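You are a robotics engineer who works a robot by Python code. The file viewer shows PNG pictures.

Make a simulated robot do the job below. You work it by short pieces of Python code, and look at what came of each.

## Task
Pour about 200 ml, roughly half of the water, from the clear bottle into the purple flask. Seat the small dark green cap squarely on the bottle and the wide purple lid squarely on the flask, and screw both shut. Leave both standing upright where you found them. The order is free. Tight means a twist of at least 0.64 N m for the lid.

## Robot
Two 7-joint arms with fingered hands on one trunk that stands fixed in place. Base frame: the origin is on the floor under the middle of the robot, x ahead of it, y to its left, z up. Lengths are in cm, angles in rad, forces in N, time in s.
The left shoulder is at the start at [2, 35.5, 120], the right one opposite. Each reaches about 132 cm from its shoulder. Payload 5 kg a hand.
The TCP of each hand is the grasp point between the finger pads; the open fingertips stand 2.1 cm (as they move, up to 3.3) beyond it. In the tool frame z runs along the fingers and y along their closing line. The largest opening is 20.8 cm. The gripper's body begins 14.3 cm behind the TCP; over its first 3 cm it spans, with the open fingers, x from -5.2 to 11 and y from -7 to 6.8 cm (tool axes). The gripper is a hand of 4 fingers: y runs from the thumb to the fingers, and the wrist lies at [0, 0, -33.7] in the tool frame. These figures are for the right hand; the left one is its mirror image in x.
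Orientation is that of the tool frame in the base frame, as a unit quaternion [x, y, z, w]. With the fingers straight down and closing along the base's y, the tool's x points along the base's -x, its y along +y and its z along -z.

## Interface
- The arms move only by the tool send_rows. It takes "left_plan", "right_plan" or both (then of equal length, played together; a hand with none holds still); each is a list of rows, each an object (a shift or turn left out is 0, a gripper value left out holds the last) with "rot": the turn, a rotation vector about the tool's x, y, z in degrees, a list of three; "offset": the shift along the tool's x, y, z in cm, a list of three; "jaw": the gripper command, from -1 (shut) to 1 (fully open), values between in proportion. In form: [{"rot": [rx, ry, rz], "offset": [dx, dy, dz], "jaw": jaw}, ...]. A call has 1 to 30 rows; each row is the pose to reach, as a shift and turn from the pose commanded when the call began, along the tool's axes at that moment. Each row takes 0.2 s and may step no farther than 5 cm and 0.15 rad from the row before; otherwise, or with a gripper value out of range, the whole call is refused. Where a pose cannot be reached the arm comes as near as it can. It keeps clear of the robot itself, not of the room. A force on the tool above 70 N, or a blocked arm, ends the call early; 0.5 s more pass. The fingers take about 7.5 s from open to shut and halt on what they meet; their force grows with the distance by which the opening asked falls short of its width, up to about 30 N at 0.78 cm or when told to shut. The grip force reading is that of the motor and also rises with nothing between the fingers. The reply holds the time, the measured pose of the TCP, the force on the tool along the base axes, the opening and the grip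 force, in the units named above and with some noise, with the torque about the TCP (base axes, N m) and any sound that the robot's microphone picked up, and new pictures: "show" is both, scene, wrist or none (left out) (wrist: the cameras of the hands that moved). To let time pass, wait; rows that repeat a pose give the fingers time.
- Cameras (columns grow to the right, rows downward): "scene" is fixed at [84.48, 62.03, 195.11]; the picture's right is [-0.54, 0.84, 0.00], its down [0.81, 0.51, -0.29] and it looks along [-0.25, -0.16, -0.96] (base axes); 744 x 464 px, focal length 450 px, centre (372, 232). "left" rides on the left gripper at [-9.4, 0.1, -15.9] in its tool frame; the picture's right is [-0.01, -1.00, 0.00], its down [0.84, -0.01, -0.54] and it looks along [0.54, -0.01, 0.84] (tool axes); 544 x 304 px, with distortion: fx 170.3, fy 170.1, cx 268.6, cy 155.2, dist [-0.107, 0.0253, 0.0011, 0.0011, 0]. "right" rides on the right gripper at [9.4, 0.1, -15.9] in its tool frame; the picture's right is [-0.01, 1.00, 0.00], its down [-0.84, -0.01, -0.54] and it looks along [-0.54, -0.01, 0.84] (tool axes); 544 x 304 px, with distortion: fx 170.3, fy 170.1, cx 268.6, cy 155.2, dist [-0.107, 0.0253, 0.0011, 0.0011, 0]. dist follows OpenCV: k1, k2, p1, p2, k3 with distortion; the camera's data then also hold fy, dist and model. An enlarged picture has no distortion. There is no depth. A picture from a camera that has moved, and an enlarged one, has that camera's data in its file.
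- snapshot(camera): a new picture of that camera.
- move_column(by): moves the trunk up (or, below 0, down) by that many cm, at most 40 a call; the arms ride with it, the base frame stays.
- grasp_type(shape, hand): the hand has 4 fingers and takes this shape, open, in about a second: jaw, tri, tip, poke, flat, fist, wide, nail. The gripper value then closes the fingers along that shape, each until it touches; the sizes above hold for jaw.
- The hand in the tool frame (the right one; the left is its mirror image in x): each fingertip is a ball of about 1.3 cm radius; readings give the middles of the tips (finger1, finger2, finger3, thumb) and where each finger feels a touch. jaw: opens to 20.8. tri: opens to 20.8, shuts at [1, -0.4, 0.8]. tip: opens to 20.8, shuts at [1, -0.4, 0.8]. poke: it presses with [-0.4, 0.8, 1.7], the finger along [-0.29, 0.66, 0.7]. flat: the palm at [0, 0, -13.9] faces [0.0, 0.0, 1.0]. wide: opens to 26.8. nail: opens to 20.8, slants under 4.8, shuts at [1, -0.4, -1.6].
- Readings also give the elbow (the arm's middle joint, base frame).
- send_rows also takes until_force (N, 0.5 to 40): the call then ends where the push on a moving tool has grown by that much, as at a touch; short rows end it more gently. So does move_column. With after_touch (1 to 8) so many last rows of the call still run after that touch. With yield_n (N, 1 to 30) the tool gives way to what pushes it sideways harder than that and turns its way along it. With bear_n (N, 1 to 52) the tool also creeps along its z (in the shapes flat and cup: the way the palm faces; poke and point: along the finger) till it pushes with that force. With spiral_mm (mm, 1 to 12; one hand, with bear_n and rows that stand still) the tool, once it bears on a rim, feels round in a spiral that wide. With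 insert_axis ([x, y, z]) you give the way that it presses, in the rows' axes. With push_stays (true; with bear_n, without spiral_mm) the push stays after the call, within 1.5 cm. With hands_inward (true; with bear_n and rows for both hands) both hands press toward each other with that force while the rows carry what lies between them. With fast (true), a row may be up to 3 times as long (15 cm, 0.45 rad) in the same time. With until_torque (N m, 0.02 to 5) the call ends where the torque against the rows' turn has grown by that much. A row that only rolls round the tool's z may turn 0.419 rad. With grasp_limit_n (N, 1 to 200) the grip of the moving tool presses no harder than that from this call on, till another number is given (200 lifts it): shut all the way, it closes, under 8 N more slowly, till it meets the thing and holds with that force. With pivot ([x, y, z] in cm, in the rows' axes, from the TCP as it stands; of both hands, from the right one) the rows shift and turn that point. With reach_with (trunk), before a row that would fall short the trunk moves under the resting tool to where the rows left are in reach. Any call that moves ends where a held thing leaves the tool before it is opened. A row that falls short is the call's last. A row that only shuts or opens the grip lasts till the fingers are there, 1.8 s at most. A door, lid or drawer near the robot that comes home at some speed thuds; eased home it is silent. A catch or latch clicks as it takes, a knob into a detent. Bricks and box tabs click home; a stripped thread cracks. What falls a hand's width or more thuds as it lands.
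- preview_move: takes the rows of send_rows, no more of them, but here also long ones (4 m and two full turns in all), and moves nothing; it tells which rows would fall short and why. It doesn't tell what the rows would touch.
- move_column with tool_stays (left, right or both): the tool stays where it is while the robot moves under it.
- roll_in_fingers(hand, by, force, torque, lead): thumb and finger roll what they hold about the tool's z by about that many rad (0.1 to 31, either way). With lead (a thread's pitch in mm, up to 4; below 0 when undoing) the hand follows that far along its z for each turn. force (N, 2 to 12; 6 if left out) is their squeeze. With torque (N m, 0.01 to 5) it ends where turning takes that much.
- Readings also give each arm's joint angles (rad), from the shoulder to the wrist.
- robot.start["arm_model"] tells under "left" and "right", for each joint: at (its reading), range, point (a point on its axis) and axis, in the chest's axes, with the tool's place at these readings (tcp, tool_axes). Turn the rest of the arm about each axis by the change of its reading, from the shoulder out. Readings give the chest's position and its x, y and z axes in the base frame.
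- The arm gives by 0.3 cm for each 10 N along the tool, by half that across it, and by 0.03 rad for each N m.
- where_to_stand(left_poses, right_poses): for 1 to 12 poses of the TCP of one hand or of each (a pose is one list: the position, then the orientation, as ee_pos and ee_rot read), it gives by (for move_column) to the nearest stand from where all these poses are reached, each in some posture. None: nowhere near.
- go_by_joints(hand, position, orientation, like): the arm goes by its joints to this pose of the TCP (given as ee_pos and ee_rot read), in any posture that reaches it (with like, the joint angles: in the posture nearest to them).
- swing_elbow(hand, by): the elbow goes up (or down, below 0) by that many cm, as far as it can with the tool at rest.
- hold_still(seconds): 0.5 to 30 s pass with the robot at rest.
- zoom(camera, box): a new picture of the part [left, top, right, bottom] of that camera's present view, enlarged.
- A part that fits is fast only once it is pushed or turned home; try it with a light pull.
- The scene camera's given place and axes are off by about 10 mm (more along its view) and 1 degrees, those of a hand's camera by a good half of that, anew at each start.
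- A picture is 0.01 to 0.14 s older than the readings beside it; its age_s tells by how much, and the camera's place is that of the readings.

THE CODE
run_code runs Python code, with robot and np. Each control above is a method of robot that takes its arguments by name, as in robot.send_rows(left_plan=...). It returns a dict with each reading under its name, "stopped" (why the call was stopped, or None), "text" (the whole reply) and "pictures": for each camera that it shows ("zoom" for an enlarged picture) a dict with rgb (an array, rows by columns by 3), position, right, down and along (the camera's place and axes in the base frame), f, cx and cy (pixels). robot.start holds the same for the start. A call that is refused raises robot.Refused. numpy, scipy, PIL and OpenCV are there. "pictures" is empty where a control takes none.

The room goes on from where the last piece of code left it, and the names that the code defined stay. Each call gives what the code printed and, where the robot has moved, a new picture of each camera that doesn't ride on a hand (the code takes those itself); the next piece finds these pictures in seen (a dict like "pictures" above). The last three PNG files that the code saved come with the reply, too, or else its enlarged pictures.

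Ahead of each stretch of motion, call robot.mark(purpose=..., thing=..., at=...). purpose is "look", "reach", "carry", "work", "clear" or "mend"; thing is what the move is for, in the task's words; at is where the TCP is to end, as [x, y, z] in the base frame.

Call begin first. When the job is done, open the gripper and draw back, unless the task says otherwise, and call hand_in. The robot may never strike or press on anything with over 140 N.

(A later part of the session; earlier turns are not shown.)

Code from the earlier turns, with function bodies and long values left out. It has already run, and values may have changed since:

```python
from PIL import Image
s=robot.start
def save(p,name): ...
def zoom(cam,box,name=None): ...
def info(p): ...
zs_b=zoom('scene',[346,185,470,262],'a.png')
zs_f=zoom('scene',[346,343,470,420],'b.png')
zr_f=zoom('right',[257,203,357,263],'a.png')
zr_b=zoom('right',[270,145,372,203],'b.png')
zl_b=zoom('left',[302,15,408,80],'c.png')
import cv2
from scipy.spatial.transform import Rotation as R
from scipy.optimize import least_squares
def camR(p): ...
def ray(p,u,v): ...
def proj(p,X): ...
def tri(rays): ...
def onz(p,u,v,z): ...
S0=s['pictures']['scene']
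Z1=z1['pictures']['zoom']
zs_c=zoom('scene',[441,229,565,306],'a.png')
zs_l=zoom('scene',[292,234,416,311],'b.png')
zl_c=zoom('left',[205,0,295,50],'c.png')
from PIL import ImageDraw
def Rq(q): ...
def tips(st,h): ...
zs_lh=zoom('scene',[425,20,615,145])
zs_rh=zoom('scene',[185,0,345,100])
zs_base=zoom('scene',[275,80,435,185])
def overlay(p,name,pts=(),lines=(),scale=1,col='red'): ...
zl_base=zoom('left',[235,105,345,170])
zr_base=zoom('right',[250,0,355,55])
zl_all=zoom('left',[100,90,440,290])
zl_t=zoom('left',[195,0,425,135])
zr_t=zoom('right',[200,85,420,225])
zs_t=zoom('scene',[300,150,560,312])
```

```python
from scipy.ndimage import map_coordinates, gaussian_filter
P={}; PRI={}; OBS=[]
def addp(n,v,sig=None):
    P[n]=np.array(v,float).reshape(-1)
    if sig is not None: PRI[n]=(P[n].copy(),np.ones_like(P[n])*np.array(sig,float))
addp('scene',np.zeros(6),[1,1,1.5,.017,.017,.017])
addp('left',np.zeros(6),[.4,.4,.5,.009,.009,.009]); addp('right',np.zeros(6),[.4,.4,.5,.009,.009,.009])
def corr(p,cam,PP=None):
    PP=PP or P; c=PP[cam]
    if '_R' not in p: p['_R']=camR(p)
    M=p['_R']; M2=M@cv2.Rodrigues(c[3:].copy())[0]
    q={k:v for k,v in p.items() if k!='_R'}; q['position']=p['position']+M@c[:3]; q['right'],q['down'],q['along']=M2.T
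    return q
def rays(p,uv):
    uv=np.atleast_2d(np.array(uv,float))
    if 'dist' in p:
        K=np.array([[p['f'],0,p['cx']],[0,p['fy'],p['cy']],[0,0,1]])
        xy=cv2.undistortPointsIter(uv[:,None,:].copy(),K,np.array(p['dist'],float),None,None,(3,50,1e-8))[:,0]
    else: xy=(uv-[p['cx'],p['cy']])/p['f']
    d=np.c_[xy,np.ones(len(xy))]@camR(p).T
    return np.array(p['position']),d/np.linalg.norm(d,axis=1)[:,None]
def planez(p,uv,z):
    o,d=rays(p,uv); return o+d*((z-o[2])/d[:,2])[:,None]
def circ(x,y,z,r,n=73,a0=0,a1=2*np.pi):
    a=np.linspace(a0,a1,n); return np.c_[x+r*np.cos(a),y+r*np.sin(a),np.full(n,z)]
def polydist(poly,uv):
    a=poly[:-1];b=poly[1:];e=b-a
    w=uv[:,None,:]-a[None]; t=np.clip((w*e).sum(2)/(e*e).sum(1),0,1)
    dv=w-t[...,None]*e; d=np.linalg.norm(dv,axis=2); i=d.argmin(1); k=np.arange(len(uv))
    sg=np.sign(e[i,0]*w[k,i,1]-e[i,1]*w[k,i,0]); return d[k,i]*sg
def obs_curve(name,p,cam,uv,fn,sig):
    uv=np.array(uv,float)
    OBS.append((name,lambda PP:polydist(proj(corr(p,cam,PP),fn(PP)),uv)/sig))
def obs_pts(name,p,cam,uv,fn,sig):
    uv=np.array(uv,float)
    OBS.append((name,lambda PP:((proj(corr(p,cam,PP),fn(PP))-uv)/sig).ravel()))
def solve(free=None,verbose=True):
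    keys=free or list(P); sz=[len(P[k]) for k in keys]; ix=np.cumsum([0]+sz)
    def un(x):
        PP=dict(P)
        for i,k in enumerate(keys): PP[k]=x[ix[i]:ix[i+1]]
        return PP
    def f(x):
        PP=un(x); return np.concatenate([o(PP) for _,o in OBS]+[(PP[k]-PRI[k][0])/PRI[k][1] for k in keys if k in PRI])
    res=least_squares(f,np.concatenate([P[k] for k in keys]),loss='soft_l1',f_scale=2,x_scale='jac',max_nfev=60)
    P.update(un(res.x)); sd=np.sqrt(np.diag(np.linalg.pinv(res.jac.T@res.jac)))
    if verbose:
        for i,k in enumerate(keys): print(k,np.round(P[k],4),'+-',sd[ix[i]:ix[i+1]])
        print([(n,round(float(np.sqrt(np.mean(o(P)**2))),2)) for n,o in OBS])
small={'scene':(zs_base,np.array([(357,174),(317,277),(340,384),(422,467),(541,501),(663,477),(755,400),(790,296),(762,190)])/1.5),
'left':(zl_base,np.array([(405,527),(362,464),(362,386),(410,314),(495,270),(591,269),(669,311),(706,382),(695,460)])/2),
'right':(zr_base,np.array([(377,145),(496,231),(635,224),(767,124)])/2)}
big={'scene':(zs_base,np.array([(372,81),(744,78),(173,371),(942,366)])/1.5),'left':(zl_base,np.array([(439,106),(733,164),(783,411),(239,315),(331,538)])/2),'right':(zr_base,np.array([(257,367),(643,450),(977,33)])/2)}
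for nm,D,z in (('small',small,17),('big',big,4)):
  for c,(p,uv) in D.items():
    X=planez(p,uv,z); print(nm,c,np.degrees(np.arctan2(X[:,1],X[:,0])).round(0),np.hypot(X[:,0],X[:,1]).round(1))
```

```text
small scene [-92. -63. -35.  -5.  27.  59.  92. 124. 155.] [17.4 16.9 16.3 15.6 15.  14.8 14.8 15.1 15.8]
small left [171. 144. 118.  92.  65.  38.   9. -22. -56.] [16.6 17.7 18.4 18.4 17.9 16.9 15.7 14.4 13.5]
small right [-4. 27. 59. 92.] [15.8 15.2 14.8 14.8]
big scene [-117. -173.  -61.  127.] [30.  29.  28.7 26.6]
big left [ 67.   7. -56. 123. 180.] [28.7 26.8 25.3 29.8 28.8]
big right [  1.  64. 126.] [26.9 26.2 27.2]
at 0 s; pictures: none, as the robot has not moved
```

```python
OBS.clear()
addp('small',[15.8,20,0]);addp('big',[28,5,0])
angs={'scene':[-90,-60,-30,0,30,60,90,120,150],'left':[180,150,120,90,60,30,0,-30,-60],'right':[0,30,60,90]}
angb={'scene':[-120,180,-60,120],'left':[60,0,-60,120,180],'right':[0,60,120]}
def patt(k,a):
    a=np.radians(a); return lambda PP:np.c_[PP[k][0]*np.cos(a+PP[k][2]),PP[k][0]*np.sin(a+PP[k][2]),np.full(len(a),PP[k][1])]
for c in angs:
    obs_pts('sm'+c,small[c][0],c,small[c][1],patt('small',angs[c]),0.7)
    obs_pts('bg'+c,big[c][0],c,big[c][1],patt('big',angb[c]),1.0)
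# table: corner (x,y), z, yaw, width
addp('table',[46.6,19.3,75.5,np.radians(34),60])
def tedge(i):
    def fn(PP):
        x,y,z,a,w=PP['table']; u=np.array([np.cos(a),np.sin(a),0]);v=np.array([-u[1],u[0],0]);c=np.array([x,y,z])
        return np.array([[c-5*v,c+(w+5)*v],[c-5*u,c+65*u],[c+w*v-5*u,c+w*v+65*u]][i])
    return fn
def snap(p,uv,nrm,w=4,sm=0.7):
    im=gaussian_filter(np.asarray(p['rgb']).astype(float),(sm,sm,0)); out=[];st=[]
    t=np.arange(-w,w+.01,.25)
    for a,n in zip(uv,nrm):
        pts=a+t[:,None]*n
        if pts.min()<1 or pts[:,0].max()>im.shape[1]-2 or pts[:,1].max()>im.shape[0]-2: continue
        pr=np.stack([map_coordinates(im[...,c],[pts[:,1]-.5,pts[:,0]-.5],order=1) for c in range(3)],1)
        g=np.linalg.norm(pr[4:]-pr[:-4],axis=1); i=g.argmax(); out.append(a+t[i+2]*n); st.append(g[i])
    return np.array(out),np.array(st)
def linepts(p,a,b,sc,n=6,w=3):
    a=np.array(a)/sc;b=np.array(b)/sc; d=(b-a)/np.linalg.norm(b-a)
    return snap(p,np.linspace(a,b,n),[np.array([-d[1],d[0]])]*n,w)[0]
for p,c,sc,E in ((zs_t,'scene',1.5,[((120,85),(920,61)),((77,140),(77,680)),((962,100),(1044,680))]),
              (zl_t,'left',2,[((160,472),(710,568)),((760,526),(1020,18)),((121,10),(123,430))]),
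              (zr_t,'right',2,[((430,85),(750,130)),((392,120),(320,530))])):
    for i,(a,b) in enumerate(E): obs_curve('t%d'%i+c,p,c,linepts(p,a,b,sc),tedge(i),0.8)
addp('ring',[50,51.5,98.7,2.2]);addp('lid',[66.4,45.5,78.6,3.3]);addp('cap',[44,77,77.5,2.2]);addp('frim',[82.3,70.2,100.3,3.0])
def cf(k): return lambda PP:circ(*PP[k])
def ell(uv,n=16):
    (cx,cy),(a,b),th=cv2.fitEllipse(np.array(uv,np.float32)); th=np.radians(th); t=np.linspace(0,2*np.pi,n,endpoint=False)
    M=np.array([[np.cos(th),-np.sin(th)],[np.sin(th),np.cos(th)]]); pts=np.c_[a/2*np.cos(t),b/2*np.sin(t)]@M.T+[cx,cy]
    nr=np.c_[b*np.cos(t),a*np.sin(t)]@M.T; return pts,nr/np.linalg.norm(nr,axis=1)[:,None]
obs_curve('ring_s',zs_b,'scene',[(397,86),(340,141),(454,140),(396,194),(356,102),(438,102),(356,179),(437,178)],cf('ring'),1.2)
obs_curve('ring_r',zr_b,'right',np.array([(810,459),(719,522),(866,500),(775,563),(750,476),(835,546)])/2,cf('ring'),1.2)
obs_curve('ring_l',zl_b,'left',np.array([(525,341),(417,460),(588,412),(480,533),(455,376),(550,497)])/2,cf('ring'),1.2)
obs_curve('lid_s',zs_l,'scene',[(373,153),(298,227),(447,225),(373,299),(320,175),(426,174)],cf('lid'),1)
obs_curve('lid_r',zr_b,'right',np.array([(210,243),(130,305),(280,296),(200,359),(155,346),(255,341)])/2,cf('lid'),1)
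obs_curve('lid_l',zl_b,'left',np.array([(768,60),(831,135),(645,212),(707,287),(785,243),(690,104)])/2,cf('lid'),1)
obs_curve('cap_s',zs_c,'scene',[(373,181),(424,232),(327,228),(377,277),(409,196),(410,264)],cf('cap'),1)
obs_curve('cap_l',zl_c,'left',[(221,8),(267,64),(305,15),(237,48),(294,47)],cf('cap'),1)
obs_curve('frim_s',zs_f,'scene',[(392,149),(306,240),(483,247),(397,337),(331,176),(459,311)],cf('frim'),1.5)
obs_curve('frim_r',zr_f,'right',np.array([(464,516),(594,510),(530,480),(528,546)])/2,cf('frim'),1)
addp('mb',[75.2,69.7,76])
obs_pts('mb_s',zs_f,'scene',[(424,73)],lambda PP:PP['mb'],2);obs_pts('mb_r',zr_f,'right',[(541/2,34/2)],lambda PP:PP['mb'],1.5)
tl=tips(s,'left');tr=tips(s,'right')
print(proj(zs_lh,tl)*1.5,proj(zs_rh,tr)*1.5,proj(zl_all,tl)*2)
solve()
print(proj(corr(zs_lh,'scene'),tl)*1.5,proj(corr(zs_rh,'scene'),tr)*1.5,proj(corr(zl_all,'left'),tl)*2)
```

```text
[[891.246 512.231]
 [834.47  364.18 ]
 [162.187 486.397]
 [207.744 636.587]] [[ 977.356  220.709]
 [1007.766  391.22 ]
 [ 190.77   527.396]
 [ 166.239  355.537]] [[233.659 105.271]
 [277.708 229.242]
 [799.819 233.698]
 [845.732 114.236]]
scene [-0.371 -0.073 -1.226 -0.006  0.007 -0.002] +- [0.405 0.411 0.658 0.002 0.002 0.004]
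left [ 0.035  0.079  0.308 -0.007  0.014  0.006] +- [0.307 0.333 0.367 0.003 0.002 0.004]
right [ 0.197  0.351  0.263 -0.004 -0.001  0.005] +- [0.261 0.323 0.328 0.002 0.004 0.003]
small [16.049 16.868  0.002] +- [0.097 0.918 0.004]
big [27.449  5.572  0.055] +- [0.178 1.044 0.005]
table [46.826 20.029 76.608  0.602 59.676] +- [0.263 0.216 0.493 0.004 0.394]
ring [50.267 51.539 99.406  2.194] +- [0.308 0.308 0.396 0.02 ]
lid [66.612 45.597 79.452  3.259] +- [0.389 0.336 0.467 0.026]
cap [44.005 78.533 78.709  2.166] +- [0.371 0.451 0.505 0.022]
frim [ 82.935  70.914 100.542   3.001] +- [0.51  0.468 0.396 0.028]
mb [75.909 70.647 77.246] +- [0.496 0.473 0.516]
[('smscene', 0.27), ('bgscene', 0.27), ('smleft', 0.13), ('bgleft', 0.17), ('smright', 0.21), ('bgright', 0.31), ('t0scene', 0.34), ('t1scene', 0.27), ('t2scene', 0.36), ('t0left', 0.45), ('t1left', 0.26), ('t2left', 0.44), ('t0right', 0.33), ('t1right', 0.26), ('ring_s', 0.72), ('ring_r', 0.55), ('ring_l', 0.24), ('lid_s', 0.5), ('lid_r', 0.5), ('lid_l', 0.61), ('cap_s', 0.53), ('cap_l', 0.39), ('frim_s', 0.33), ('frim_r', 0.17), ('mb_s', 0.01), ('mb_r', 0.01)]
[[868.477 511.567]
 [813.52  365.109]
 [151.9   483.425]
 [196.4   632.074]] [[ 975.122  217.02 ]
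 [1005.328  386.71 ]
 [ 195.639  518.648]
 [ 170.691  347.505]] [[216.727  99.361]
 [264.591 226.749]
 [794.604 227.387]
 [840.812 106.242]]
at 0 s; pictures: none, as the robot has not moved
```

```python
def fitcirc(views,xy,z0,r0,fixz=False,fixr=False):
    def f(x):
        z=z0 if fixz else x[0]; r_=r0 if fixr else x[1]
        return np.concatenate([polydist(proj(corr(p,c),circ(xy[0],xy[1],z,r_)),np.array(uv,float)) for p,c,uv in views])
    o=least_squares(f,[z0,r0]); return o.x,round(float(np.sqrt(np.mean(o.fun**2))),2)
B=P['ring'][:2];F=P['frim'][:2]
h=lambda a:np.array(a)/2
print('bottle lip',fitcirc([(zs_b,'scene',[(400,73),(452,115),(365,85),(438,88)]),(zr_b,'right',h([(884,552),(800,609),(860,593)])),(zl_b,'left',h([(618,420),(600,372),(598,482)]))],B,101,2))
print('neck base',fitcirc([(zs_b,'scene',[(390,211),(333,160),(350,195)]),(zr_b,'right',h([(790,423),(697,490),(730,440)])),(zl_b,'left',h([(389,460),(430,365),(410,515)]))],B,98,2.3))
print('shoulder',fitcirc([(zs_b,'scene',[(380,279),(300,205),(468,185),(325,256)]),(zr_b,'right',h([(730,281),(612,370),(650,310)])),(zl_b,'left',h([(293,450),(330,345)]))],B,92,3.3))
print('water',fitcirc([(zs_b,'scene',[(375,297),(320,277),(425,282)]),(zr_b,'right',h([(700,224),(587,300),(630,243),(750,242)])),(zl_b,'left',h([(260,440),(300,345),(280,500)]))],B,89,3.2))
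print('bottom',fitcirc([(zs_b,'scene',[(355,374),(283,310),(305,355),(405,355)]),(zr_b,'right',h([(595,51),(505,120),(540,68),(645,65)])),(zl_b,'left',h([(170,420),(200,345),(195,482)]))],B,77,3.3))
print('fl bottom',fitcirc([(zs_f,'scene',[(257,222),(275,168),(320,135),(275,275)]),(zr_f,'right',h([(460,53),(391,100),(410,68),(505,70)]))],F,77,3.6))
print('fl band low',fitcirc([(zr_f,'right',h([(505,306),(426,347),(570,328),(460,315)]))],F,91,3.6))
print('fl band top',fitcirc([(zs_f,'scene',[(273,232),(380,127),(380,348)]),(zr_f,'right',h([(520,386),(440,425),(583,410)]))],F,95,3.6))
print('fl shoulder',fitcirc([(zs_f,'scene',[(296,240),(388,142)]),(zr_f,'right',h([(520,412),(449,452),(588,440)]))],F,97,3.3))
Lc=P['lid'][:2];Cc=P['cap'][:2]
print('lid bottom',fitcirc([(zs_l,'scene',[(373,311),(320,289),(425,287)]),(zr_b,'right',h([(205,205),(125,262),(155,218),(255,222)])),(zl_b,'left',h([(604,225),(660,291),(640,125)]))],Lc,76.6,3.3))
print('cap bottom',fitcirc([(zs_c,'scene',[(315,237),(365,286),(330,270)]),(zl_c,'left',[(267,73),(295,58)])],Cc,76.6,2.2))
def tri2(*a): return tri([ray(corr(p,c),u,v) for p,c,u,v in a])
print('mach base R',tri2((Z1,'scene',463,311),(zr_f,'right',867/2,66/2)))
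print('table z guesses', planez(corr(zr_f,'right'),h([(541,30),(867,63)]),76.6))
zs_m=zoom('scene',[375,325,560,464]);zr_m=zoom('right',[270,200,400,300])
overlay(zs_m,'a.png',scale=1.5);overlay(zr_m,'b.png',scale=2)
```

```text
bottle lip (array([101.565,   1.881]), 0.85)
neck base (array([97.934,  2.382]), 0.68)
shoulder (array([92.554,  3.447]), 1.96)
water (array([88.84,  3.19]), 0.9)
bottom (array([77.162,  3.314]), 1.35)
fl bottom (array([77.205,  3.621]), 0.68)
fl band low (array([92.682,  3.766]), 0.46)
fl band top (array([96.654,  3.743]), 2.76)
fl shoulder (array([97.601,  3.218]), 1.12)
lid bottom (array([76.903,  3.321]), 0.9)
cap bottom (array([76.702,  2.181]), 0.62)
mach base R (array([65.484, 89.9  , 75.09 ]), [0.45, 0.45])
table z guesses [[76.096 71.07  76.6  ]
 [65.001 87.299 76.6  ]]
at 0 s; pictures: a.png, b.png
```

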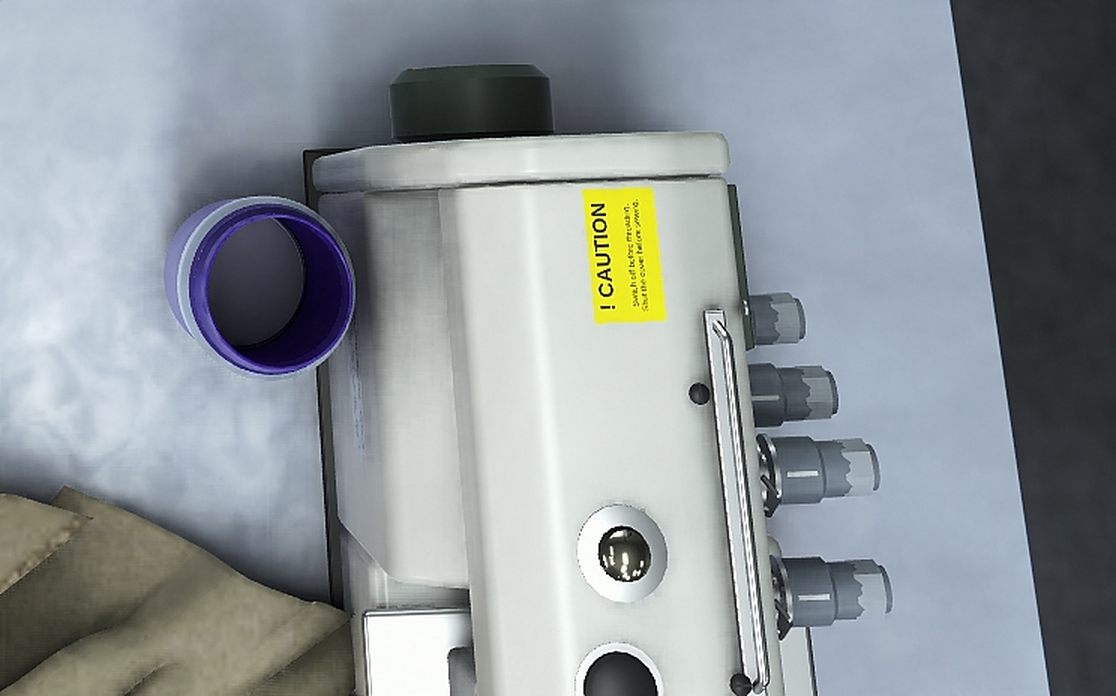

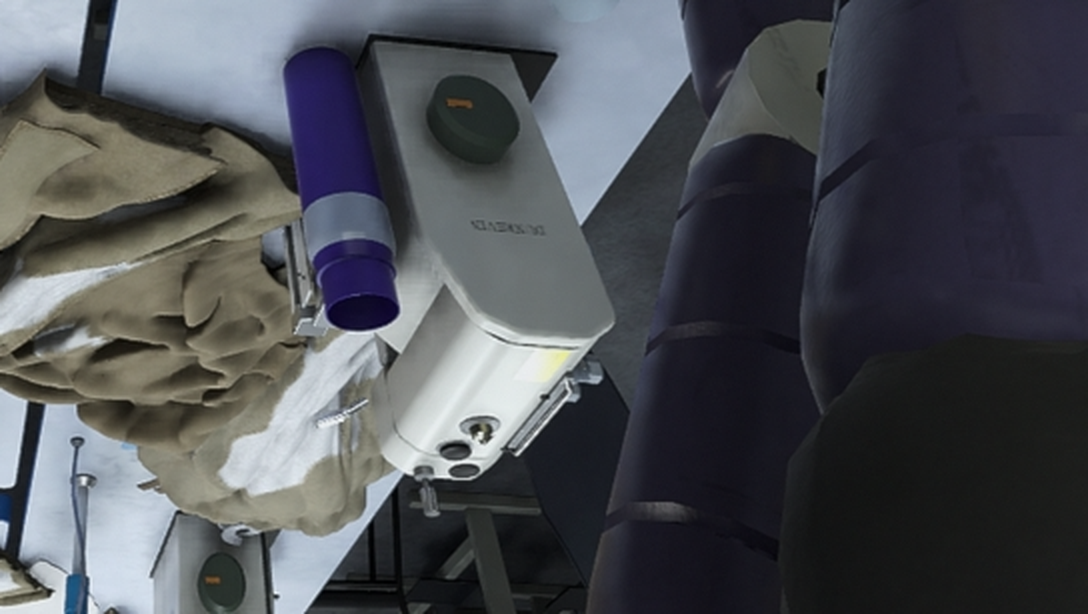

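```python
TA=P['table'][3]; U=np.array([np.cos(TA),np.sin(TA),0]);V=np.array([-U[1],U[0],0]);Z=np.array([0,0,1.])
TM=np.array([U,V,Z])
def T(X): return np.array(X)@TM.T
def W(X): return np.array(X,float)@TM
for k in ('ring','lid','cap','frim','mb'): print(k,T(P[k][:3]))
print('table',T(P['table'][:3]))
print('caution corner',T(tri2((zs_m,'scene',583/1.5,190/1.5),(zr_m,'right',538/2,349/2))[0]))
for nm,a,b in (('sight',(625,553),(481,431)),('hole',(620,685),(455,450)),('top right',(728,135),(614,322)),('wheel face',(470,70),(474,108))):
    X,e=tri2((zs_m,'scene',a[0]/1.5,a[1]/1.5),(zr_m,'right',b[0]/2,b[1]/2)); print(nm,T(X),e)
def planeu(p,uv,u0):
    o,d=rays(p,uv); return o+d*((u0-o@U)/(d@U))[:,None]
print(T(planeu(corr(zr_f,'right'),h([(545,45),(600,290),(627,385),(668,460),(715,530),(760,558),(830,568),(935,560),(966,530),(790,70)]),103.3)))
print('wheel',T(planeu(corr(zr_f,'right'),h([(700,102),(657,140),(800,185),(760,230)]),100)))
print('upper body edge in scene', T(planez(corr(zs_m,'scene'),np.array([(440,195),(468,590)])/1.5,98)), T(planez(corr(zs_m,'scene'),np.array([(365,200),(400,580)])/1.5,94)))
print('cloth', T(planez(corr(S0,'scene'),[(293,402),(368,424),(423,446)],79)))
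print('plate', T(planez(corr(zs_m,'scene'),np.array([(365,612)])/1.5,86)))
print('box', T(tri2((Z1,'scene',149,130),(zr_t,'right',281/2,172/2))[0]),T(tri2((Z1,'scene',102,177),(zr_t,'right',195/2,239/2))[0]))
print('shoulders',T([2,35.5,120]),T([2,-35.5,120]),'hands',T(s['left_ee_pos']),T(s['right_ee_pos']))
overlay(zoom('right',[150,170,400,304]),'a.png',scale=2)
overlay(zoom('right',[285,222,325,262]),'b.png',scale=2)
overlay(zoom('right',[283,200,325,226]),'c.png',scale=2)
```

```text
ring [70.617 14.008 99.406]
lid [80.724 -0.146 79.452]
cap [80.745 39.802 78.709]
frim [108.514  11.474 100.542]
mb [102.572  15.233  77.246]
table [ 49.936 -10.012  76.608]
caution corner [105.     23.454 104.033]
sight [118.14   23.526 104.508] [0.01, 0.01]
hole [122.659  22.891 104.273] [0.04, 0.04]
top right [103.18   29.654 102.56 ] [0.13, 0.13]
wheel face [99.489 22.138 86.978] [0.23, 0.23]
[[103.3    15.644  77.376]
 [103.3    15.264  92.374]
 [103.3    15.424  97.086]
 [103.3    16.471 100.408]
 [103.3    17.782 103.267]
 [103.3    19.478 104.281]
 [103.3    22.545 104.48 ]
 [103.3    27.569 103.839]
 [103.3    29.611 102.475]
 [103.3    30.248  77.436]]
wheel [[100.     22.013  83.118]
 [100.     18.897  85.816]
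 [100.     25.925  87.75 ]
 [100.     22.854  90.583]]
upper body edge in scene [[105.016  18.695  98.   ]
 [120.188  18.567  98.   ]] [[105.105  16.047  94.   ]
 [120.318  16.402  94.   ]]
cloth [[112.584 -15.893  79.   ]
 [118.237   2.257  79.   ]
 [123.578  15.206  79.   ]]
plate [[122.765  15.79   86.   ]]
box [ 65.815 -20.416  61.934] [ 75.687 -29.909  62.516]
shoulders [ 21.754  28.125 120.   ] [-18.457 -30.391 120.   ] hands [ 59.754  31.23  123.17 ] [ 44.297 -14.8   121.43 ]
at 0 s; pictures: a.png, b.png, c.png
```

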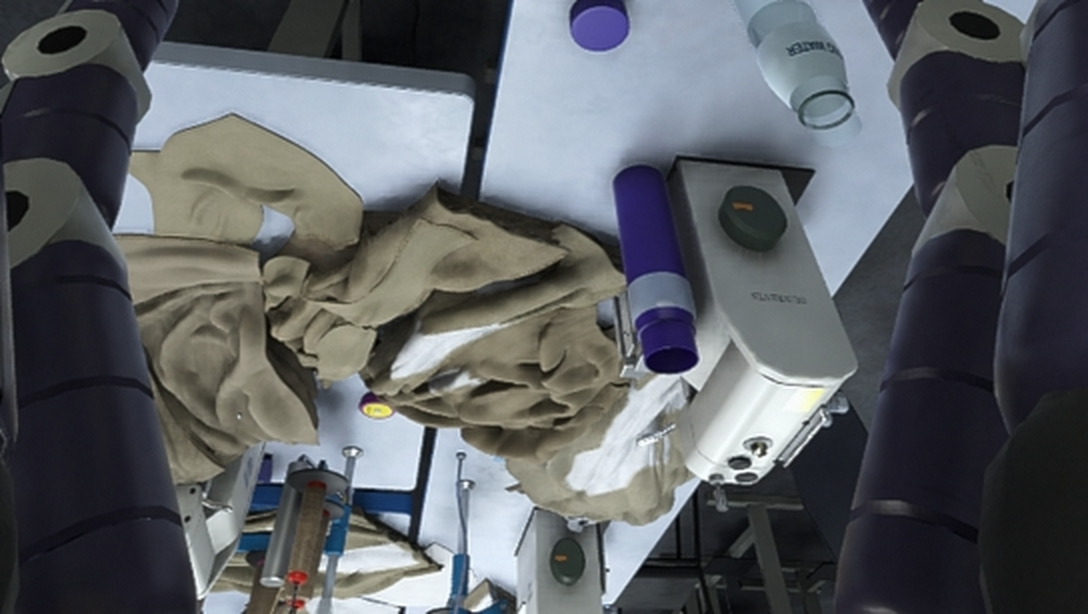

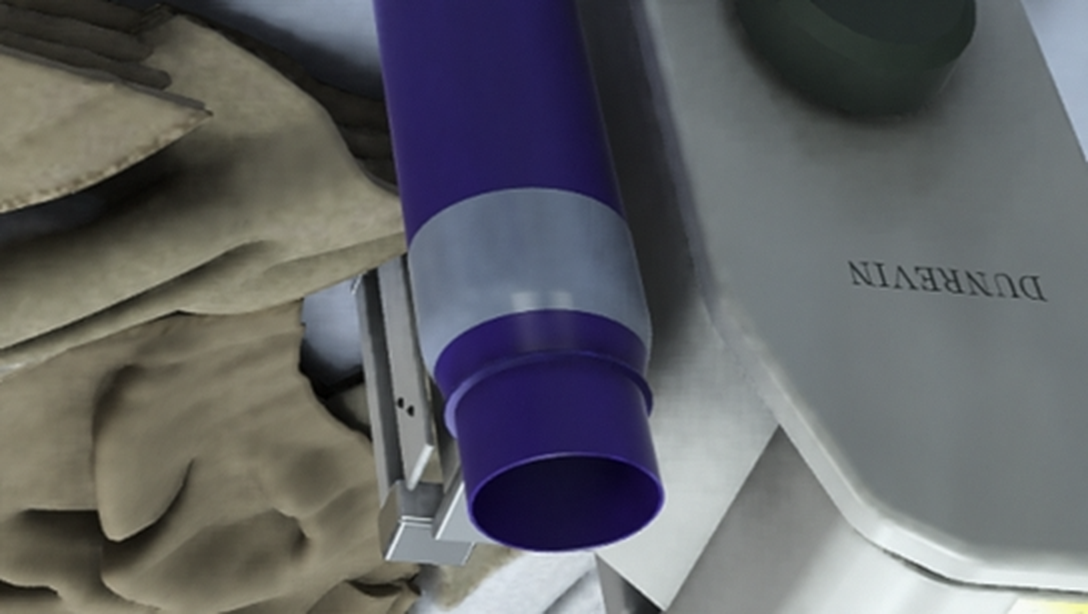

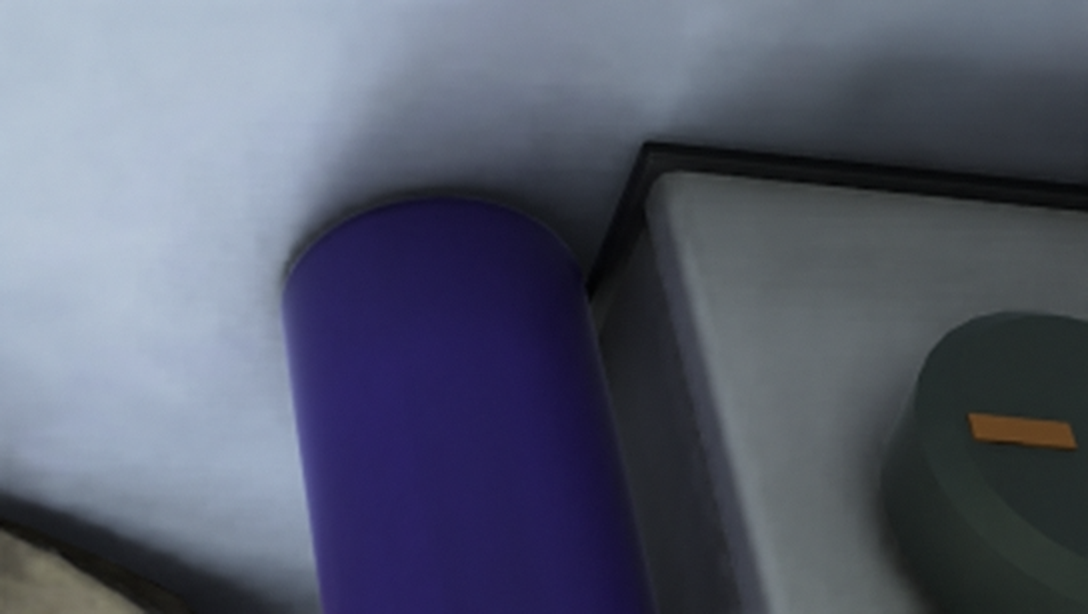

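```python
from scipy.spatial.transform import Slerp, RotationSpline
from scipy.interpolate import PchipInterpolator, CubicSpline
AM=s['arm_model']
def fk(hd,q,st):
    m=AM[hd]; Rm=np.eye(3); t=np.zeros(3); pts=[]
    for i in range(7):
        a=np.array(m['axis'][i]);p=np.array(m['point'][i]); pts.append(Rm@p+t)
        Ri=R.from_rotvec(a/np.linalg.norm(a)*(q[i]-m['at'][i])).as_matrix()
        t=Rm@(p-Ri@p)+t; Rm=Rm@Ri
    C=np.array(st['chest axes']).T; c=np.array(st['chest position'])
    return C@(Rm@np.array(m['tcp'])+t)+c, C@Rm@np.array(m['tool_axes']).T, np.array(pts)@C.T+c
def Rdown(xdeg):
    "fingers down, tool x at this angle in table axes"
    a=np.radians(xdeg); x=W([np.cos(a),np.sin(a),0]); z=-Z; return np.c_[x,np.cross(z,x),z]
def Rside(adeg):
    a=np.radians(adeg); z=W([np.cos(a),np.sin(a),0]); x=Z; return np.c_[x,np.cross(z,x),z]
def rotv(ax,deg): return R.from_rotvec(np.array(ax,float)/np.linalg.norm(ax)*np.radians(deg)).as_matrix()
def pose7(p,M): return [float(a) for a in list(p)+list(R.from_matrix(M).as_quat())]
def jaw(op): return float(np.clip(op/20.8*2-1,-1,1))
ST=dict(s); CMD={h_:(np.array(s[h_+'_ee_pos']),Rq(s[h_+'_ee_rot'])) for h_ in ('left','right')}
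def meas(hd,st=None):
    st=st or ST; return np.array(st[hd+'_ee_pos']),Rq(st[hd+'_ee_rot'])
def torows(hd,poses,ops=None,base=None):
    p0,M0=base or CMD[hd]; rows=[]
    for i,(p,M) in enumerate(poses):
        row={'offset':[round(float(a),3) for a in M0.T@(p-p0)],'rot':[round(float(a),3) for a in R.from_matrix(M0.T@M).as_rotvec(degrees=True)]}
        o=ops[i] if isinstance(ops,(list,np.ndarray)) else ops
        if o is not None: row['jaw']=jaw(o)
        rows.append(row)
    return rows
def ease(n,ramp=.3):
    t=(np.arange(n)+.5)/n; v=np.minimum(1,np.minimum(t,1-t)/ramp); v=np.sin(v*np.pi/2); return np.cumsum(v)/v.sum()
def path(start,ways,n,ramp=.3):
    ps=[start[0]]+[np.array(w[0],float) for w in ways]; Ms=[start[1]]+[w[1] for w in ways]
    d=[max(np.linalg.norm(ps[i+1]-ps[i]),R.from_matrix(Ms[i].T@Ms[i+1]).magnitude()*25,1e-3) for i in range(len(ways))]
    k=np.r_[0,np.cumsum(d)]/np.sum(d); t=np.clip(ease(n,ramp),0,k[-1])
    pp=PchipInterpolator(k,T(np.array(ps)))(t)@TM
    rv=np.array([R.from_matrix(Ms[0].T@M).as_rotvec() for M in Ms]); rr=PchipInterpolator(k,rv)(t)
    return [(pp[i],Ms[0]@R.from_rotvec(rr[i]).as_matrix()) for i in range(n)]
def steps(start,poses):
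    a=[start]+poses
    return round(max(np.linalg.norm(a[i+1][0]-a[i][0]) for i in range(len(poses))),2),round(max(R.from_matrix(a[i][1].T@a[i+1][1]).magnitude() for i in range(len(poses))),3)
def rep(o,hands=('left','right')):
    print('t',o.get('time'),'stopped:',o.get('stopped'))
    for hd in hands:
        if hd+'_ee_pos' not in o: continue
        p,M=meas(hd,o)
        print(hd,'uvz',T(p),'x',T(M[:,0]),'z',T(M[:,2]),'F',o.get(hd+'_wrist_force'),'tq',o.get(hd+'_torque'),'op',o.get(hd+'_opening'),'gf',o.get(hd+'_gripper_force'))
        print('   q',o.get(hd+'_joint angles'),'elbow',T(o.get(hd+'_elbow')),'tips',o.get(hd+'_fingertips'))
    for k,v in o.items():
        if k not in s and k not in('text','pictures'): print('  ',k,v)
LOG=[]
def go(left=None,right=None,lop=None,rop=None,quiet=False,**kw):
    a={}
    if left is not None: a['left_plan']=torows('left',left,lop)
    if right is not None: a['right_plan']=torows('right',right,rop)
    o=robot.send_rows(**a,**kw); ST.update(o); LOG.append(o)
    for hd,pl in (('left',left),('right',right)):
        if pl is not None: CMD[hd]=meas(hd) if (o['stopped'] or 'bear_n' in kw or 'yield_n' in kw) else pl[-1]
    if not quiet: rep(o,[hd for hd,pl in (('left',left),('right',right)) if pl is not None])
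    return o
print(robot.where_to_stand(left_poses=[pose7(W(p),Rdown(270)) for p in ([108.5,11,100],[108.5,11,112],[96,-1,100],[96,-1,110],[80.7,39.8,79],[80.7,0,79],[70.6,14,104])])['text'])
print(robot.where_to_stand(right_poses=[pose7(W([70.6,14,87]),Rside(22)),pose7(W([96,-1,89]),Rside(12)),pose7(W([91,13,103]),Rside(22)@rotv([0,0,1],85))])['text'])
pl=path(CMD['left'],[(W([108.5,10.9,111]),Rdown(270))],27); print(steps(CMD['left'],pl))
print(robot.preview_move(left_plan=torows('left',pl,6.2)))
```

```text
by: 0.0
by: None
(np.float64(2.57), 0.066)
{'stopped': None, 'text': 'every row is in reach\nleft fingertips at the last pose, as now bent (base frame): [[72.1, 66.2, 110.2], [75.4, 61.4, 110.2], [94.7, 74.6, 110.2], [91.4, 79.4, 110.3]]', 'every row is in reach': '', 'left fingertips at the last pose, as now bent (base frame)': [[72.1, 66.2, 110.2], [75.4, 61.4, 110.2], [94.7, 74.6, 110.2], [91.4, 79.4, 110.3]], 'pictures': {}}
at 0 s; pictures: scene
```

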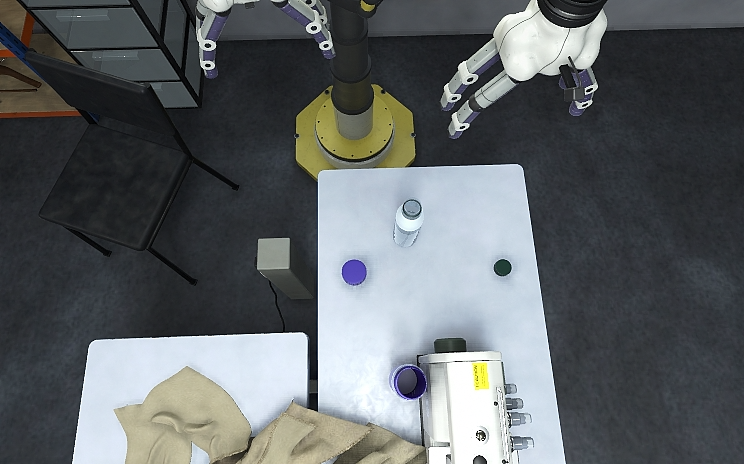

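```python
def wts(hd,*poses): return robot.where_to_stand(**{hd+'_poses':[pose7(*p) for p in poses]})['text']
def ik(hd,p,M,q0,st=None,wq=1e-3):
    st=st or ST; rg=np.array(AM[hd]['range']); q0=np.clip(q0,rg[:,0]+1e-3,rg[:,1]-1e-3)
    def f(q):
        a,b,_=fk(hd,q,st); return np.r_[(a-p)/30,R.from_matrix(M.T@b).as_rotvec(),wq*(q-q0)]
    o=least_squares(f,q0,bounds=(rg[:,0],rg[:,1]),max_nfev=40); return o.x,float(np.linalg.norm(o.fun[:6]))
for nm,p,M in (('bottle',[70.6,14,87],Rside(22)),('flask',[96,-1,89],Rside(12)),('flask92',[92,-1,89],Rside(12)),('pour',[91,13,103],Rside(22)@rotv([0,0,1],85)),('prepour',[91,13,95],Rside(22))):
    print(nm,wts('right',(W(p),M)),'flip',wts('right',(W(p),M@rotv([0,0,1],180))), ik('right',W(p),M,np.array(ST['right_joint angles'])))
```

```text
bottle by: 0.0 flip by: 0.0 (array([ 0.542, -0.181, -1.408,  1.598, -0.647, -0.603,  2.668]), 3.7319348761604125e-06)
flask by: -10.0 flip by: -20.0 (array([ 0.775, -0.389, -1.136,  0.981, -0.793, -0.345,  2.899]), 7.061563248065538e-06)
flask92 by: -30.0 flip by: -30.0 (array([ 0.758, -0.304, -1.214,  1.148, -0.703, -0.442,  2.856]), 5.3347401146774506e-06)
pour by: None flip by: None (array([ 0.868, -0.401, -1.088,  1.197, -2.862,  0.38 ,  0.247]), 0.1613721023257096)
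prepour by: None flip by: None (array([ 0.965, -0.401, -1.429,  1.096, -0.545, -0.451,  3.002]), 0.0035652935955766715)
at 0 s; pictures: scene
```

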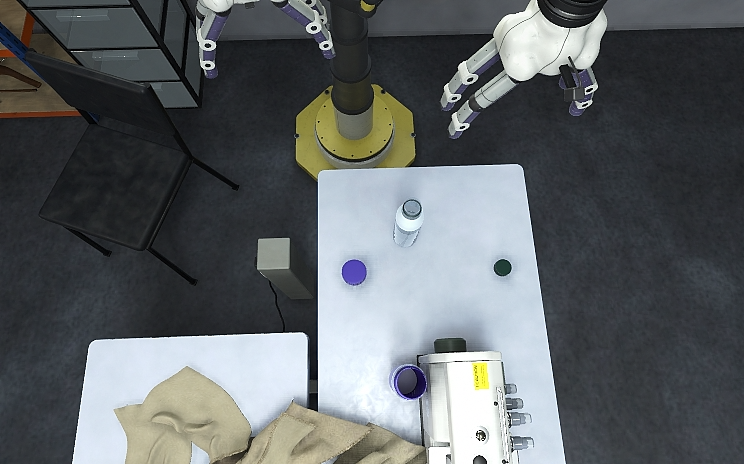

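```python
import time
t0=time.time()
for S in ([96,-2],[92,-3],[70,-4],[62,-3]):
    print('S',S,'hold',[(a,wts('right',(W(S+[89]),Rside(a)))[4:]) for a in (10,25,40,55)])
    print('      pour',[(a,wts('right',(W([S[0]+15*np.sin(np.radians(a)),S[1]-15*np.cos(np.radians(a)),103]),Rside(a)@rotv([0,0,1],-85)))[4:]) for a in (10,25,40,55)])
print('bottle',[(a,wts('right',(W([70.6,14,87]),Rside(a)))[4:]) for a in (0,10,25,40,55,70)])
print(time.time()-t0)
```

```text
S [96, -2] hold [(10, '-20.0'), (25, '-40.0'), (40, '-50.0'), (55, 'None')]
      pour [(10, '-10.0'), (25, '-10.0'), (40, 'None'), (55, 'None')]
S [92, -3] hold [(10, '-30.0'), (25, '-30.0'), (40, '-40.0'), (55, '-50.0')]
      pour [(10, '-10.0'), (25, '-10.0'), (40, '-30.0'), (55, 'None')]
S [70, -4] hold [(10, '0.0'), (25, '0.0'), (40, '0.0'), (55, '0.0')]
      pour [(10, '0.0'), (25, '0.0'), (40, '0.0'), (55, '-20.0')]
S [62, -3] hold [(10, '0.0'), (25, '0.0'), (40, '0.0'), (55, '0.0')]
      pour [(10, '0.0'), (25, '0.0'), (40, '0.0'), (55, '0.0')]
bottle [(0, 'None'), (10, '0.0'), (25, '0.0'), (40, '0.0'), (55, '0.0'), (70, '-20.0')]
1.6250452995300293
at 0 s; pictures: scene
```

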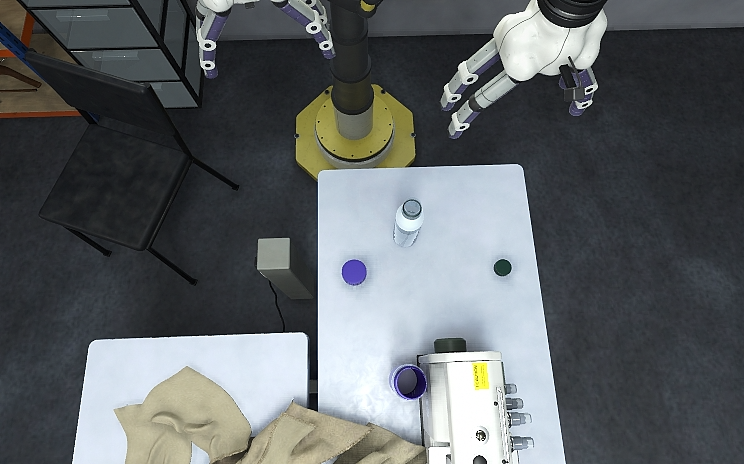

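```python
for S in ([58,26],[60,29],[62,31],[65,32],[68,33]):
    print('S',S,'hold',[(a,wts('right',(W(S+[88]),Rside(a)))[4:]) for a in (40,50,60,70,80)],'left',[(z,wts('left',(W(S+[z]),Rdown(270)))[4:]) for z in (98,110)])
    print('      pour',[(a,wts('right',(W([S[0]+15*np.sin(np.radians(a)),S[1]-15*np.cos(np.radians(a)),103]),Rside(a)@rotv([0,0,1],-85)))[4:]) for a in (25,35,45,55,65)])
for a in (25,35,45,55):
    print(a,ik('right',W([70.6,14,87]),Rside(a),np.array(ST['right_joint angles'])))
for S in ([58,26],[60,29],[62,31]):
  for a in (50,60,70):
    print(S,a,ik('right',W(S+[88]),Rside(a),np.array(ST['right_joint angles'])))
  print('left',ik('left',W(S+[99]),Rdown(270),np.array(ST['left_joint angles'])))
```

```text
S [58, 26] hold [(40, '0.0'), (50, '0.0'), (60, '0.0'), (70, '0.0'), (80, '-10.0')] left [(98, '0.0'), (110, '0.0')]
      pour [(25, '0.0'), (35, '0.0'), (45, '0.0'), (55, '0.0'), (65, '-10.0')]
S [60, 29] hold [(40, '0.0'), (50, '0.0'), (60, '0.0'), (70, '0.0'), (80, '-20.0')] left [(98, '0.0'), (110, '0.0')]
      pour [(25, '0.0'), (35, '0.0'), (45, '0.0'), (55, '0.0'), (65, '-10.0')]
S [62, 31] hold [(40, '0.0'), (50, '0.0'), (60, '0.0'), (70, '-10.0'), (80, '-10.0')] left [(98, '0.0'), (110, '0.0')]
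      pour [(25, 'None'), (35, '0.0'), (45, '0.0'), (55, '-10.0'), (65, '0.0')]
S [65, 32] hold [(40, '-10.0'), (50, '0.0'), (60, '-10.0'), (70, '-20.0'), (80, 'None')] left [(98, '0.0'), (110, '0.0')]
      pour [(25, 'None'), (35, '0.0'), (45, '0.0'), (55, '-10.0'), (65, 'None')]
S [68, 33] hold [(40, 'None'), (50, '-10.0'), (60, '-20.0'), (70, 'None'), (80, 'None')] left [(98, '0.0'), (110, '0.0')]
      pour [(25, 'None'), (35, '0.0'), (45, '0.0'), (55, '0.0'), (65, 'None')]
25 (array([ 0.599, -0.156, -1.433,  1.602, -0.603, -0.567,  2.7  ]), 3.7347365256374624e-06)
35 (array([ 0.757, -0.094, -1.497,  1.587, -0.501, -0.4  ,  2.802]), 3.613826673706961e-06)
45 (array([ 0.85 , -0.063, -1.513,  1.53 , -0.387, -0.171,  2.799]), 4.479345102853523e-05)
55 (array([ 0.94 , -0.06 , -1.539,  1.431, -0.35 ,  0.077,  2.856]), 0.00013462190951002035)
[58, 26] 50 (array([ 0.818, -0.123, -1.658,  1.697, -0.449, -0.354,  2.831]), 3.7578090678607386e-06)
[58, 26] 60 (array([ 0.914, -0.113, -1.666,  1.624, -0.426, -0.114,  2.914]), 3.3141716898847133e-06)
[58, 26] 70 (array([ 0.979, -0.128, -1.662,  1.512, -0.338,  0.15 ,  2.891]), 9.562223405358036e-05)
left (array([ 0.195,  2.566, -0.356,  2.496, -0.858,  0.849,  0.954]), 3.4329833685437124e-06)
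[60, 29] 50 (array([ 0.809, -0.193, -1.651,  1.611, -0.45 , -0.336,  2.831]), 3.669099588109618e-06)
[60, 29] 60 (array([ 0.906, -0.183, -1.66 ,  1.537, -0.428, -0.096,  2.914]), 3.2260832093187634e-06)
[60, 29] 70 (array([ 0.959, -0.2  , -1.644,  1.421, -0.426,  0.173,  2.964]), 2.6219639185479632e-06)
left (array([ 0.219,  2.566, -0.444,  2.455, -0.86 ,  0.858,  0.86 ]), 3.133567002896135e-06)
[62, 31] 50 (array([ 0.805, -0.245, -1.641,  1.533, -0.454, -0.309,  2.834]), 3.5742775529886858e-06)
[62, 31] 60 (array([ 0.9  , -0.238, -1.649,  1.457, -0.431, -0.068,  2.916]), 3.1219909252856732e-06)
[62, 31] 70 (array([ 0.954, -0.257, -1.634,  1.336, -0.421,  0.203,  2.956]), 1.770578576784176e-05)
left (array([ 0.241,  2.527, -0.487,  2.41 , -0.89 ,  0.896,  0.827]), 2.945453422454791e-06)
at 0 s; pictures: scene
```

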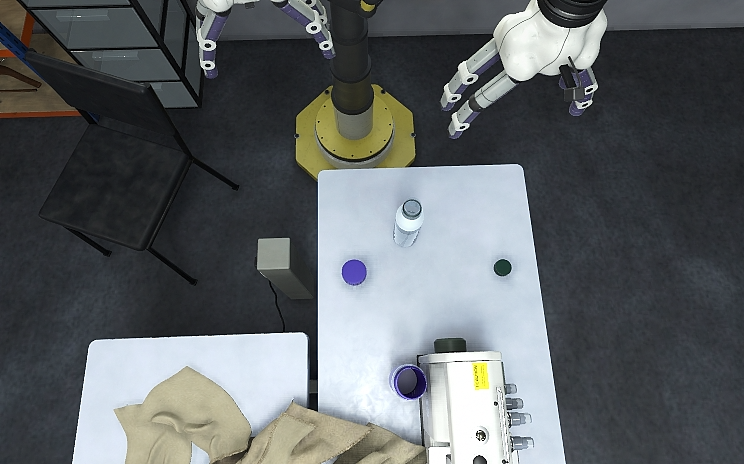

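```python
S=np.array([61.5,30.5]); Bt=T(P['ring'][:3])[:2]
def dirv(a): return np.array([np.cos(np.radians(a)),np.sin(np.radians(a))])
def Wp(uv,z): return W([uv[0],uv[1],z])
aB=35
pre=(Wp(Bt-12*dirv(aB),88),Rside(aB))
q1,_=ik('right',*pre,np.array(ST['right_joint angles'])); q0=np.array(ST['right_joint angles'])
pl=path(CMD['right'],[pre],10); q=q0
for i,(p,M) in enumerate(pl):
    q,e=ik('right',p,M,q); print(T(p),T(M[:,2]),q,round(e,4),'wrist',T(p-33.7*M[:,2]),'elbow',T(fk('right',q,ST)[2][3]))
seq=pl+[(Wp(Bt,87),Rside(aB)),(Wp(Bt,97),Rside(aB)@rotv([0,0,1],-30)),(Wp(S-15*dirv(aB+90),98),Rside(aB)@rotv([0,0,1],-60)),(Wp(S-15*dirv(aB+90),104),Rside(aB)@rotv([0,0,1],-95)),(Wp(Bt,97),Rside(aB)@rotv([0,0,1],-30)),(Wp(Bt,87),Rside(aB)),(Wp(Bt-10*dirv(aB),87),Rside(aB)),(Wp(S-10*dirv(52),87),Rside(52)),(Wp(S,87),Rside(52))]
print(robot.preview_move(right_plan=torows('right',seq))['text'])
seq=[(W([108.5,10.9,111]),Rdown(270)),(W([108.5,10.9,100]),Rdown(270)),(W([92,12,104]),Rdown(270)),(W([80,28,104]),Rdown(270)),(Wp(S,100),Rdown(270)),(Wp(S,110),Rdown(270)),(W([80.7,39.8,110]),Rdown(330)),(W([80.7,39.8,79]),Rdown(350))]
print(robot.preview_move(left_plan=torows('left',seq))['text'])
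q=np.array(ST['left_joint angles'])
for p,M in seq:
    q,e=ik('left',p,M,q); print(T(p),q,round(e,4))
```

```text
[ 44.84  -14.078 120.33 ] [-0.023  0.062 -0.998] [ 2.158  0.049 -1.5    1.595 -0.927  1.603  2.464] 0.0 wrist [ 45.617 -16.181 153.955] elbow [ 17.283 -53.522 148.529]
[ 46.323 -12.107 117.324] [-0.064  0.237 -0.969] [ 2.081  0.078 -1.528  1.59  -0.866  1.482  2.588] 0.0 wrist [ 48.487 -20.088 149.993] elbow [ 18.198 -55.94  145.108]
[ 48.348  -9.414 113.217] [-0.066  0.468 -0.881] [ 1.993  0.135 -1.593  1.626 -0.779  1.255  2.733] 0.0 wrist [ 50.558 -25.182 142.919] elbow [ 18.234 -59.498 140.827]
[ 50.445  -6.626 108.966] [-0.001  0.672 -0.741] [ 1.89   0.2   -1.656  1.703 -0.719  0.977  2.873] 0.0 wrist [ 50.466 -29.261 133.933] elbow [ 17.712 -63.192 135.603]
[ 52.542  -3.837 104.715] [ 0.124  0.814 -0.568] [ 1.79   0.252 -1.736  1.799 -0.664  0.648  2.984] 0.0 wrist [ 48.379 -31.26  123.855] elbow [ 17.017 -65.925 130.325]
[ 54.639  -1.049 100.464] [ 0.291  0.876 -0.385] [ 1.691  0.266 -1.831  1.889 -0.539  0.275  3.002] 0.0 wrist [ 44.83  -30.568 113.43 ] elbow [ 17.115 -66.95  125.061]
[56.736  1.739 96.213] [ 0.481  0.85  -0.215] [ 1.493  0.253 -1.839  1.949 -0.471 -0.07   3.002] 0.0 wrist [ 40.542 -26.916 103.447] elbow [ 17.617 -66.472 115.142]
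[58.762  4.432 92.106] [ 0.662  0.745 -0.083] [ 1.215  0.208 -1.771  1.954 -0.488 -0.358  3.002] 0.0 wrist [ 36.463 -20.679  94.911] elbow [ 16.591 -62.947 101.658]
[60.245  6.404 89.1  ] [ 0.78   0.625 -0.017] [ 0.968  0.148 -1.686  1.916 -0.555 -0.52   3.002] 0.0 wrist [ 33.944 -14.66   89.67 ] elbow [ 13.832 -57.334  90.785]
[60.788  7.125 88.   ] [0.819 0.574 0.   ] [ 0.871  0.12  -1.647  1.893 -0.592 -0.565  3.002] 0.0 wrist [ 33.182 -12.204  88.   ] elbow [ 12.276 -54.496  86.908]
every row is in reach
right fingertips at the last pose, as now bent (base frame): [[45.0, 60.1, 89.9], [45.0, 60.1, 84.1], [21.8, 61.5, 84.1], [21.7, 61.4, 89.9]]
every row is in reach
left fingertips at the last pose, as now bent (base frame): [[46.3, 66.7, 78.2], [51.6, 69.1, 78.2], [41.9, 90.4, 78.2], [36.6, 88.0, 78.2]]
[108.5  10.9 111. ] [-0.845  2.552  0.373  0.89  -0.667  1.48   0.487] 0.0
[108.5  10.9 100. ] [-0.908  2.512  0.352  1.012 -0.686  1.31   0.524] 0.0
[ 92.  12. 104.] [-0.504  2.469  0.18   1.588 -0.744  1.171  0.767] 0.0
[ 80.  28. 104.] [-0.023  2.367 -0.214  1.963 -0.851  1.124  0.743] 0.0
[ 61.5  30.5 100. ] [ 0.284  2.49  -0.46   2.414 -0.91   0.958  0.872] 0.0
[ 61.5  30.5 110. ] [ 0.402  2.539 -0.369  2.317 -0.748  1.175  0.784] 0.0
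[ 80.7  39.8 110. ] [ 0.066  2.566 -0.518  1.864 -0.599  1.11   1.378] 0.0
[80.7 39.8 79. ] [-0.406  2.408 -0.551  1.971 -0.706  0.511  1.798] 0.0
at 0 s; pictures: scene
```

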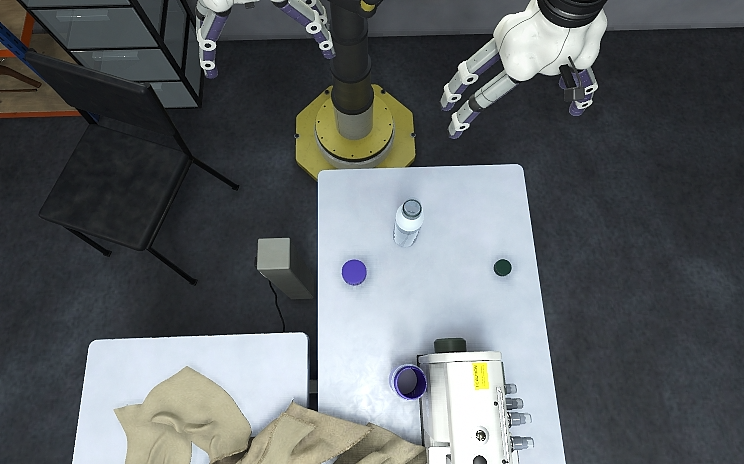

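```python
Ft=T(P['frim'][:3])[:2]
robot.mark(purpose='reach',thing='purple flask',at=[float(a) for a in W([108.5,11.0,100.5])])
pl=path(CMD['left'],[(W([108.5,10.9,110]),Rdown(270))],26); print(steps(CMD['left'],pl))
o=go(left=pl,lop=6.6,show='wrist')
print(o['text'])
Lw=o['pictures']['left']
zl_f=zoom('left',[190,30,350,150])
overlay(corr(Lw,'left'),'a.png',tips(o,'left'),[circ(*P['frim']),circ(*F,77,3.62)],scale=2)
overlay(corr(zl_f,'left'),'b.png',tips(o,'left'),[circ(*P['frim']),circ(*F,77,3.62)],scale=2)
```

```text
(np.float64(2.68), 0.069)
t 5.7 stopped: None
left uvz [108.595  10.771 110.07 ] x [ 0.001 -1.     0.   ] z [ 0.  0. -1.] F [0.1, -1.3, 0.1] tq [0.12, 0.03, 0.03] op 6.58 gf 0.0
   q [-0.887, 2.503, 0.513, 0.89, -0.791, 1.508, 0.534] elbow [ 66.338  32.335 144.21 ] tips [[-2.92, 4.45, 0.87], [2.88, 4.5, 0.8], [2.94, -4.65, 0.73], [-2.88, -4.57, 0.73]]
   left joints allow a turn about the tool's z of [3.665, -2.443]
time: 5.7
left_ee_pos: [83.4, 70.38, 110.07]
left_ee_rot: [0.885, -0.465, 0.0, 0.0]
left_wrist_force: [0.1, -1.3, 0.1]
left_torque: [0.12, 0.03, 0.03]
left_opening: 6.58
left_gripper_force: 0.0
left_shape: jaw
left_fingertips: [[-2.92, 4.45, 0.87], [2.88, 4.5, 0.8], [2.94, -4.65, 0.73], [-2.88, -4.57, 0.73]]
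left_joint angles: [-0.887, 2.503, 0.513, 0.89, -0.791, 1.508, 0.534]
left_elbow: [36.36, 64.22, 144.21]
right_ee_pos: [44.87, 12.87, 121.45]
right_ee_rot: [-0.373, 0.928, 0.0, 0.0]
right_wrist_force: [-0.7, 0.3, -0.3]
right_torque: [0.04, -0.02, 0.01]
right_opening: 20.8
right_gripper_force: 0.0
right_shape: jaw
right_fingertips: [[2.97, 11.67, 0.88], [-2.9, 11.54, 0.97], [-2.93, -11.58, 0.88], [2.9, -11.71, 0.84]]
right_joint angles: [2.187, 0.042, -1.494, 1.602, -0.951, 1.641, 2.412]
right_elbow: [43.5, -33.96, 149.55]
left joints allow a turn about the tool's z of: [3.665, -2.443]
trunk travel left (down, up): [-57.8, 4.3]
chest position: [-0.03, 0.02, 120.08]
chest axes: [[1.0, 0.0, -0.0005], [0.0, 1.0, 0.0002], [0.0005, -0.0002, 1.0]]
at 6 s; pictures: scene, a.png, b.png
```

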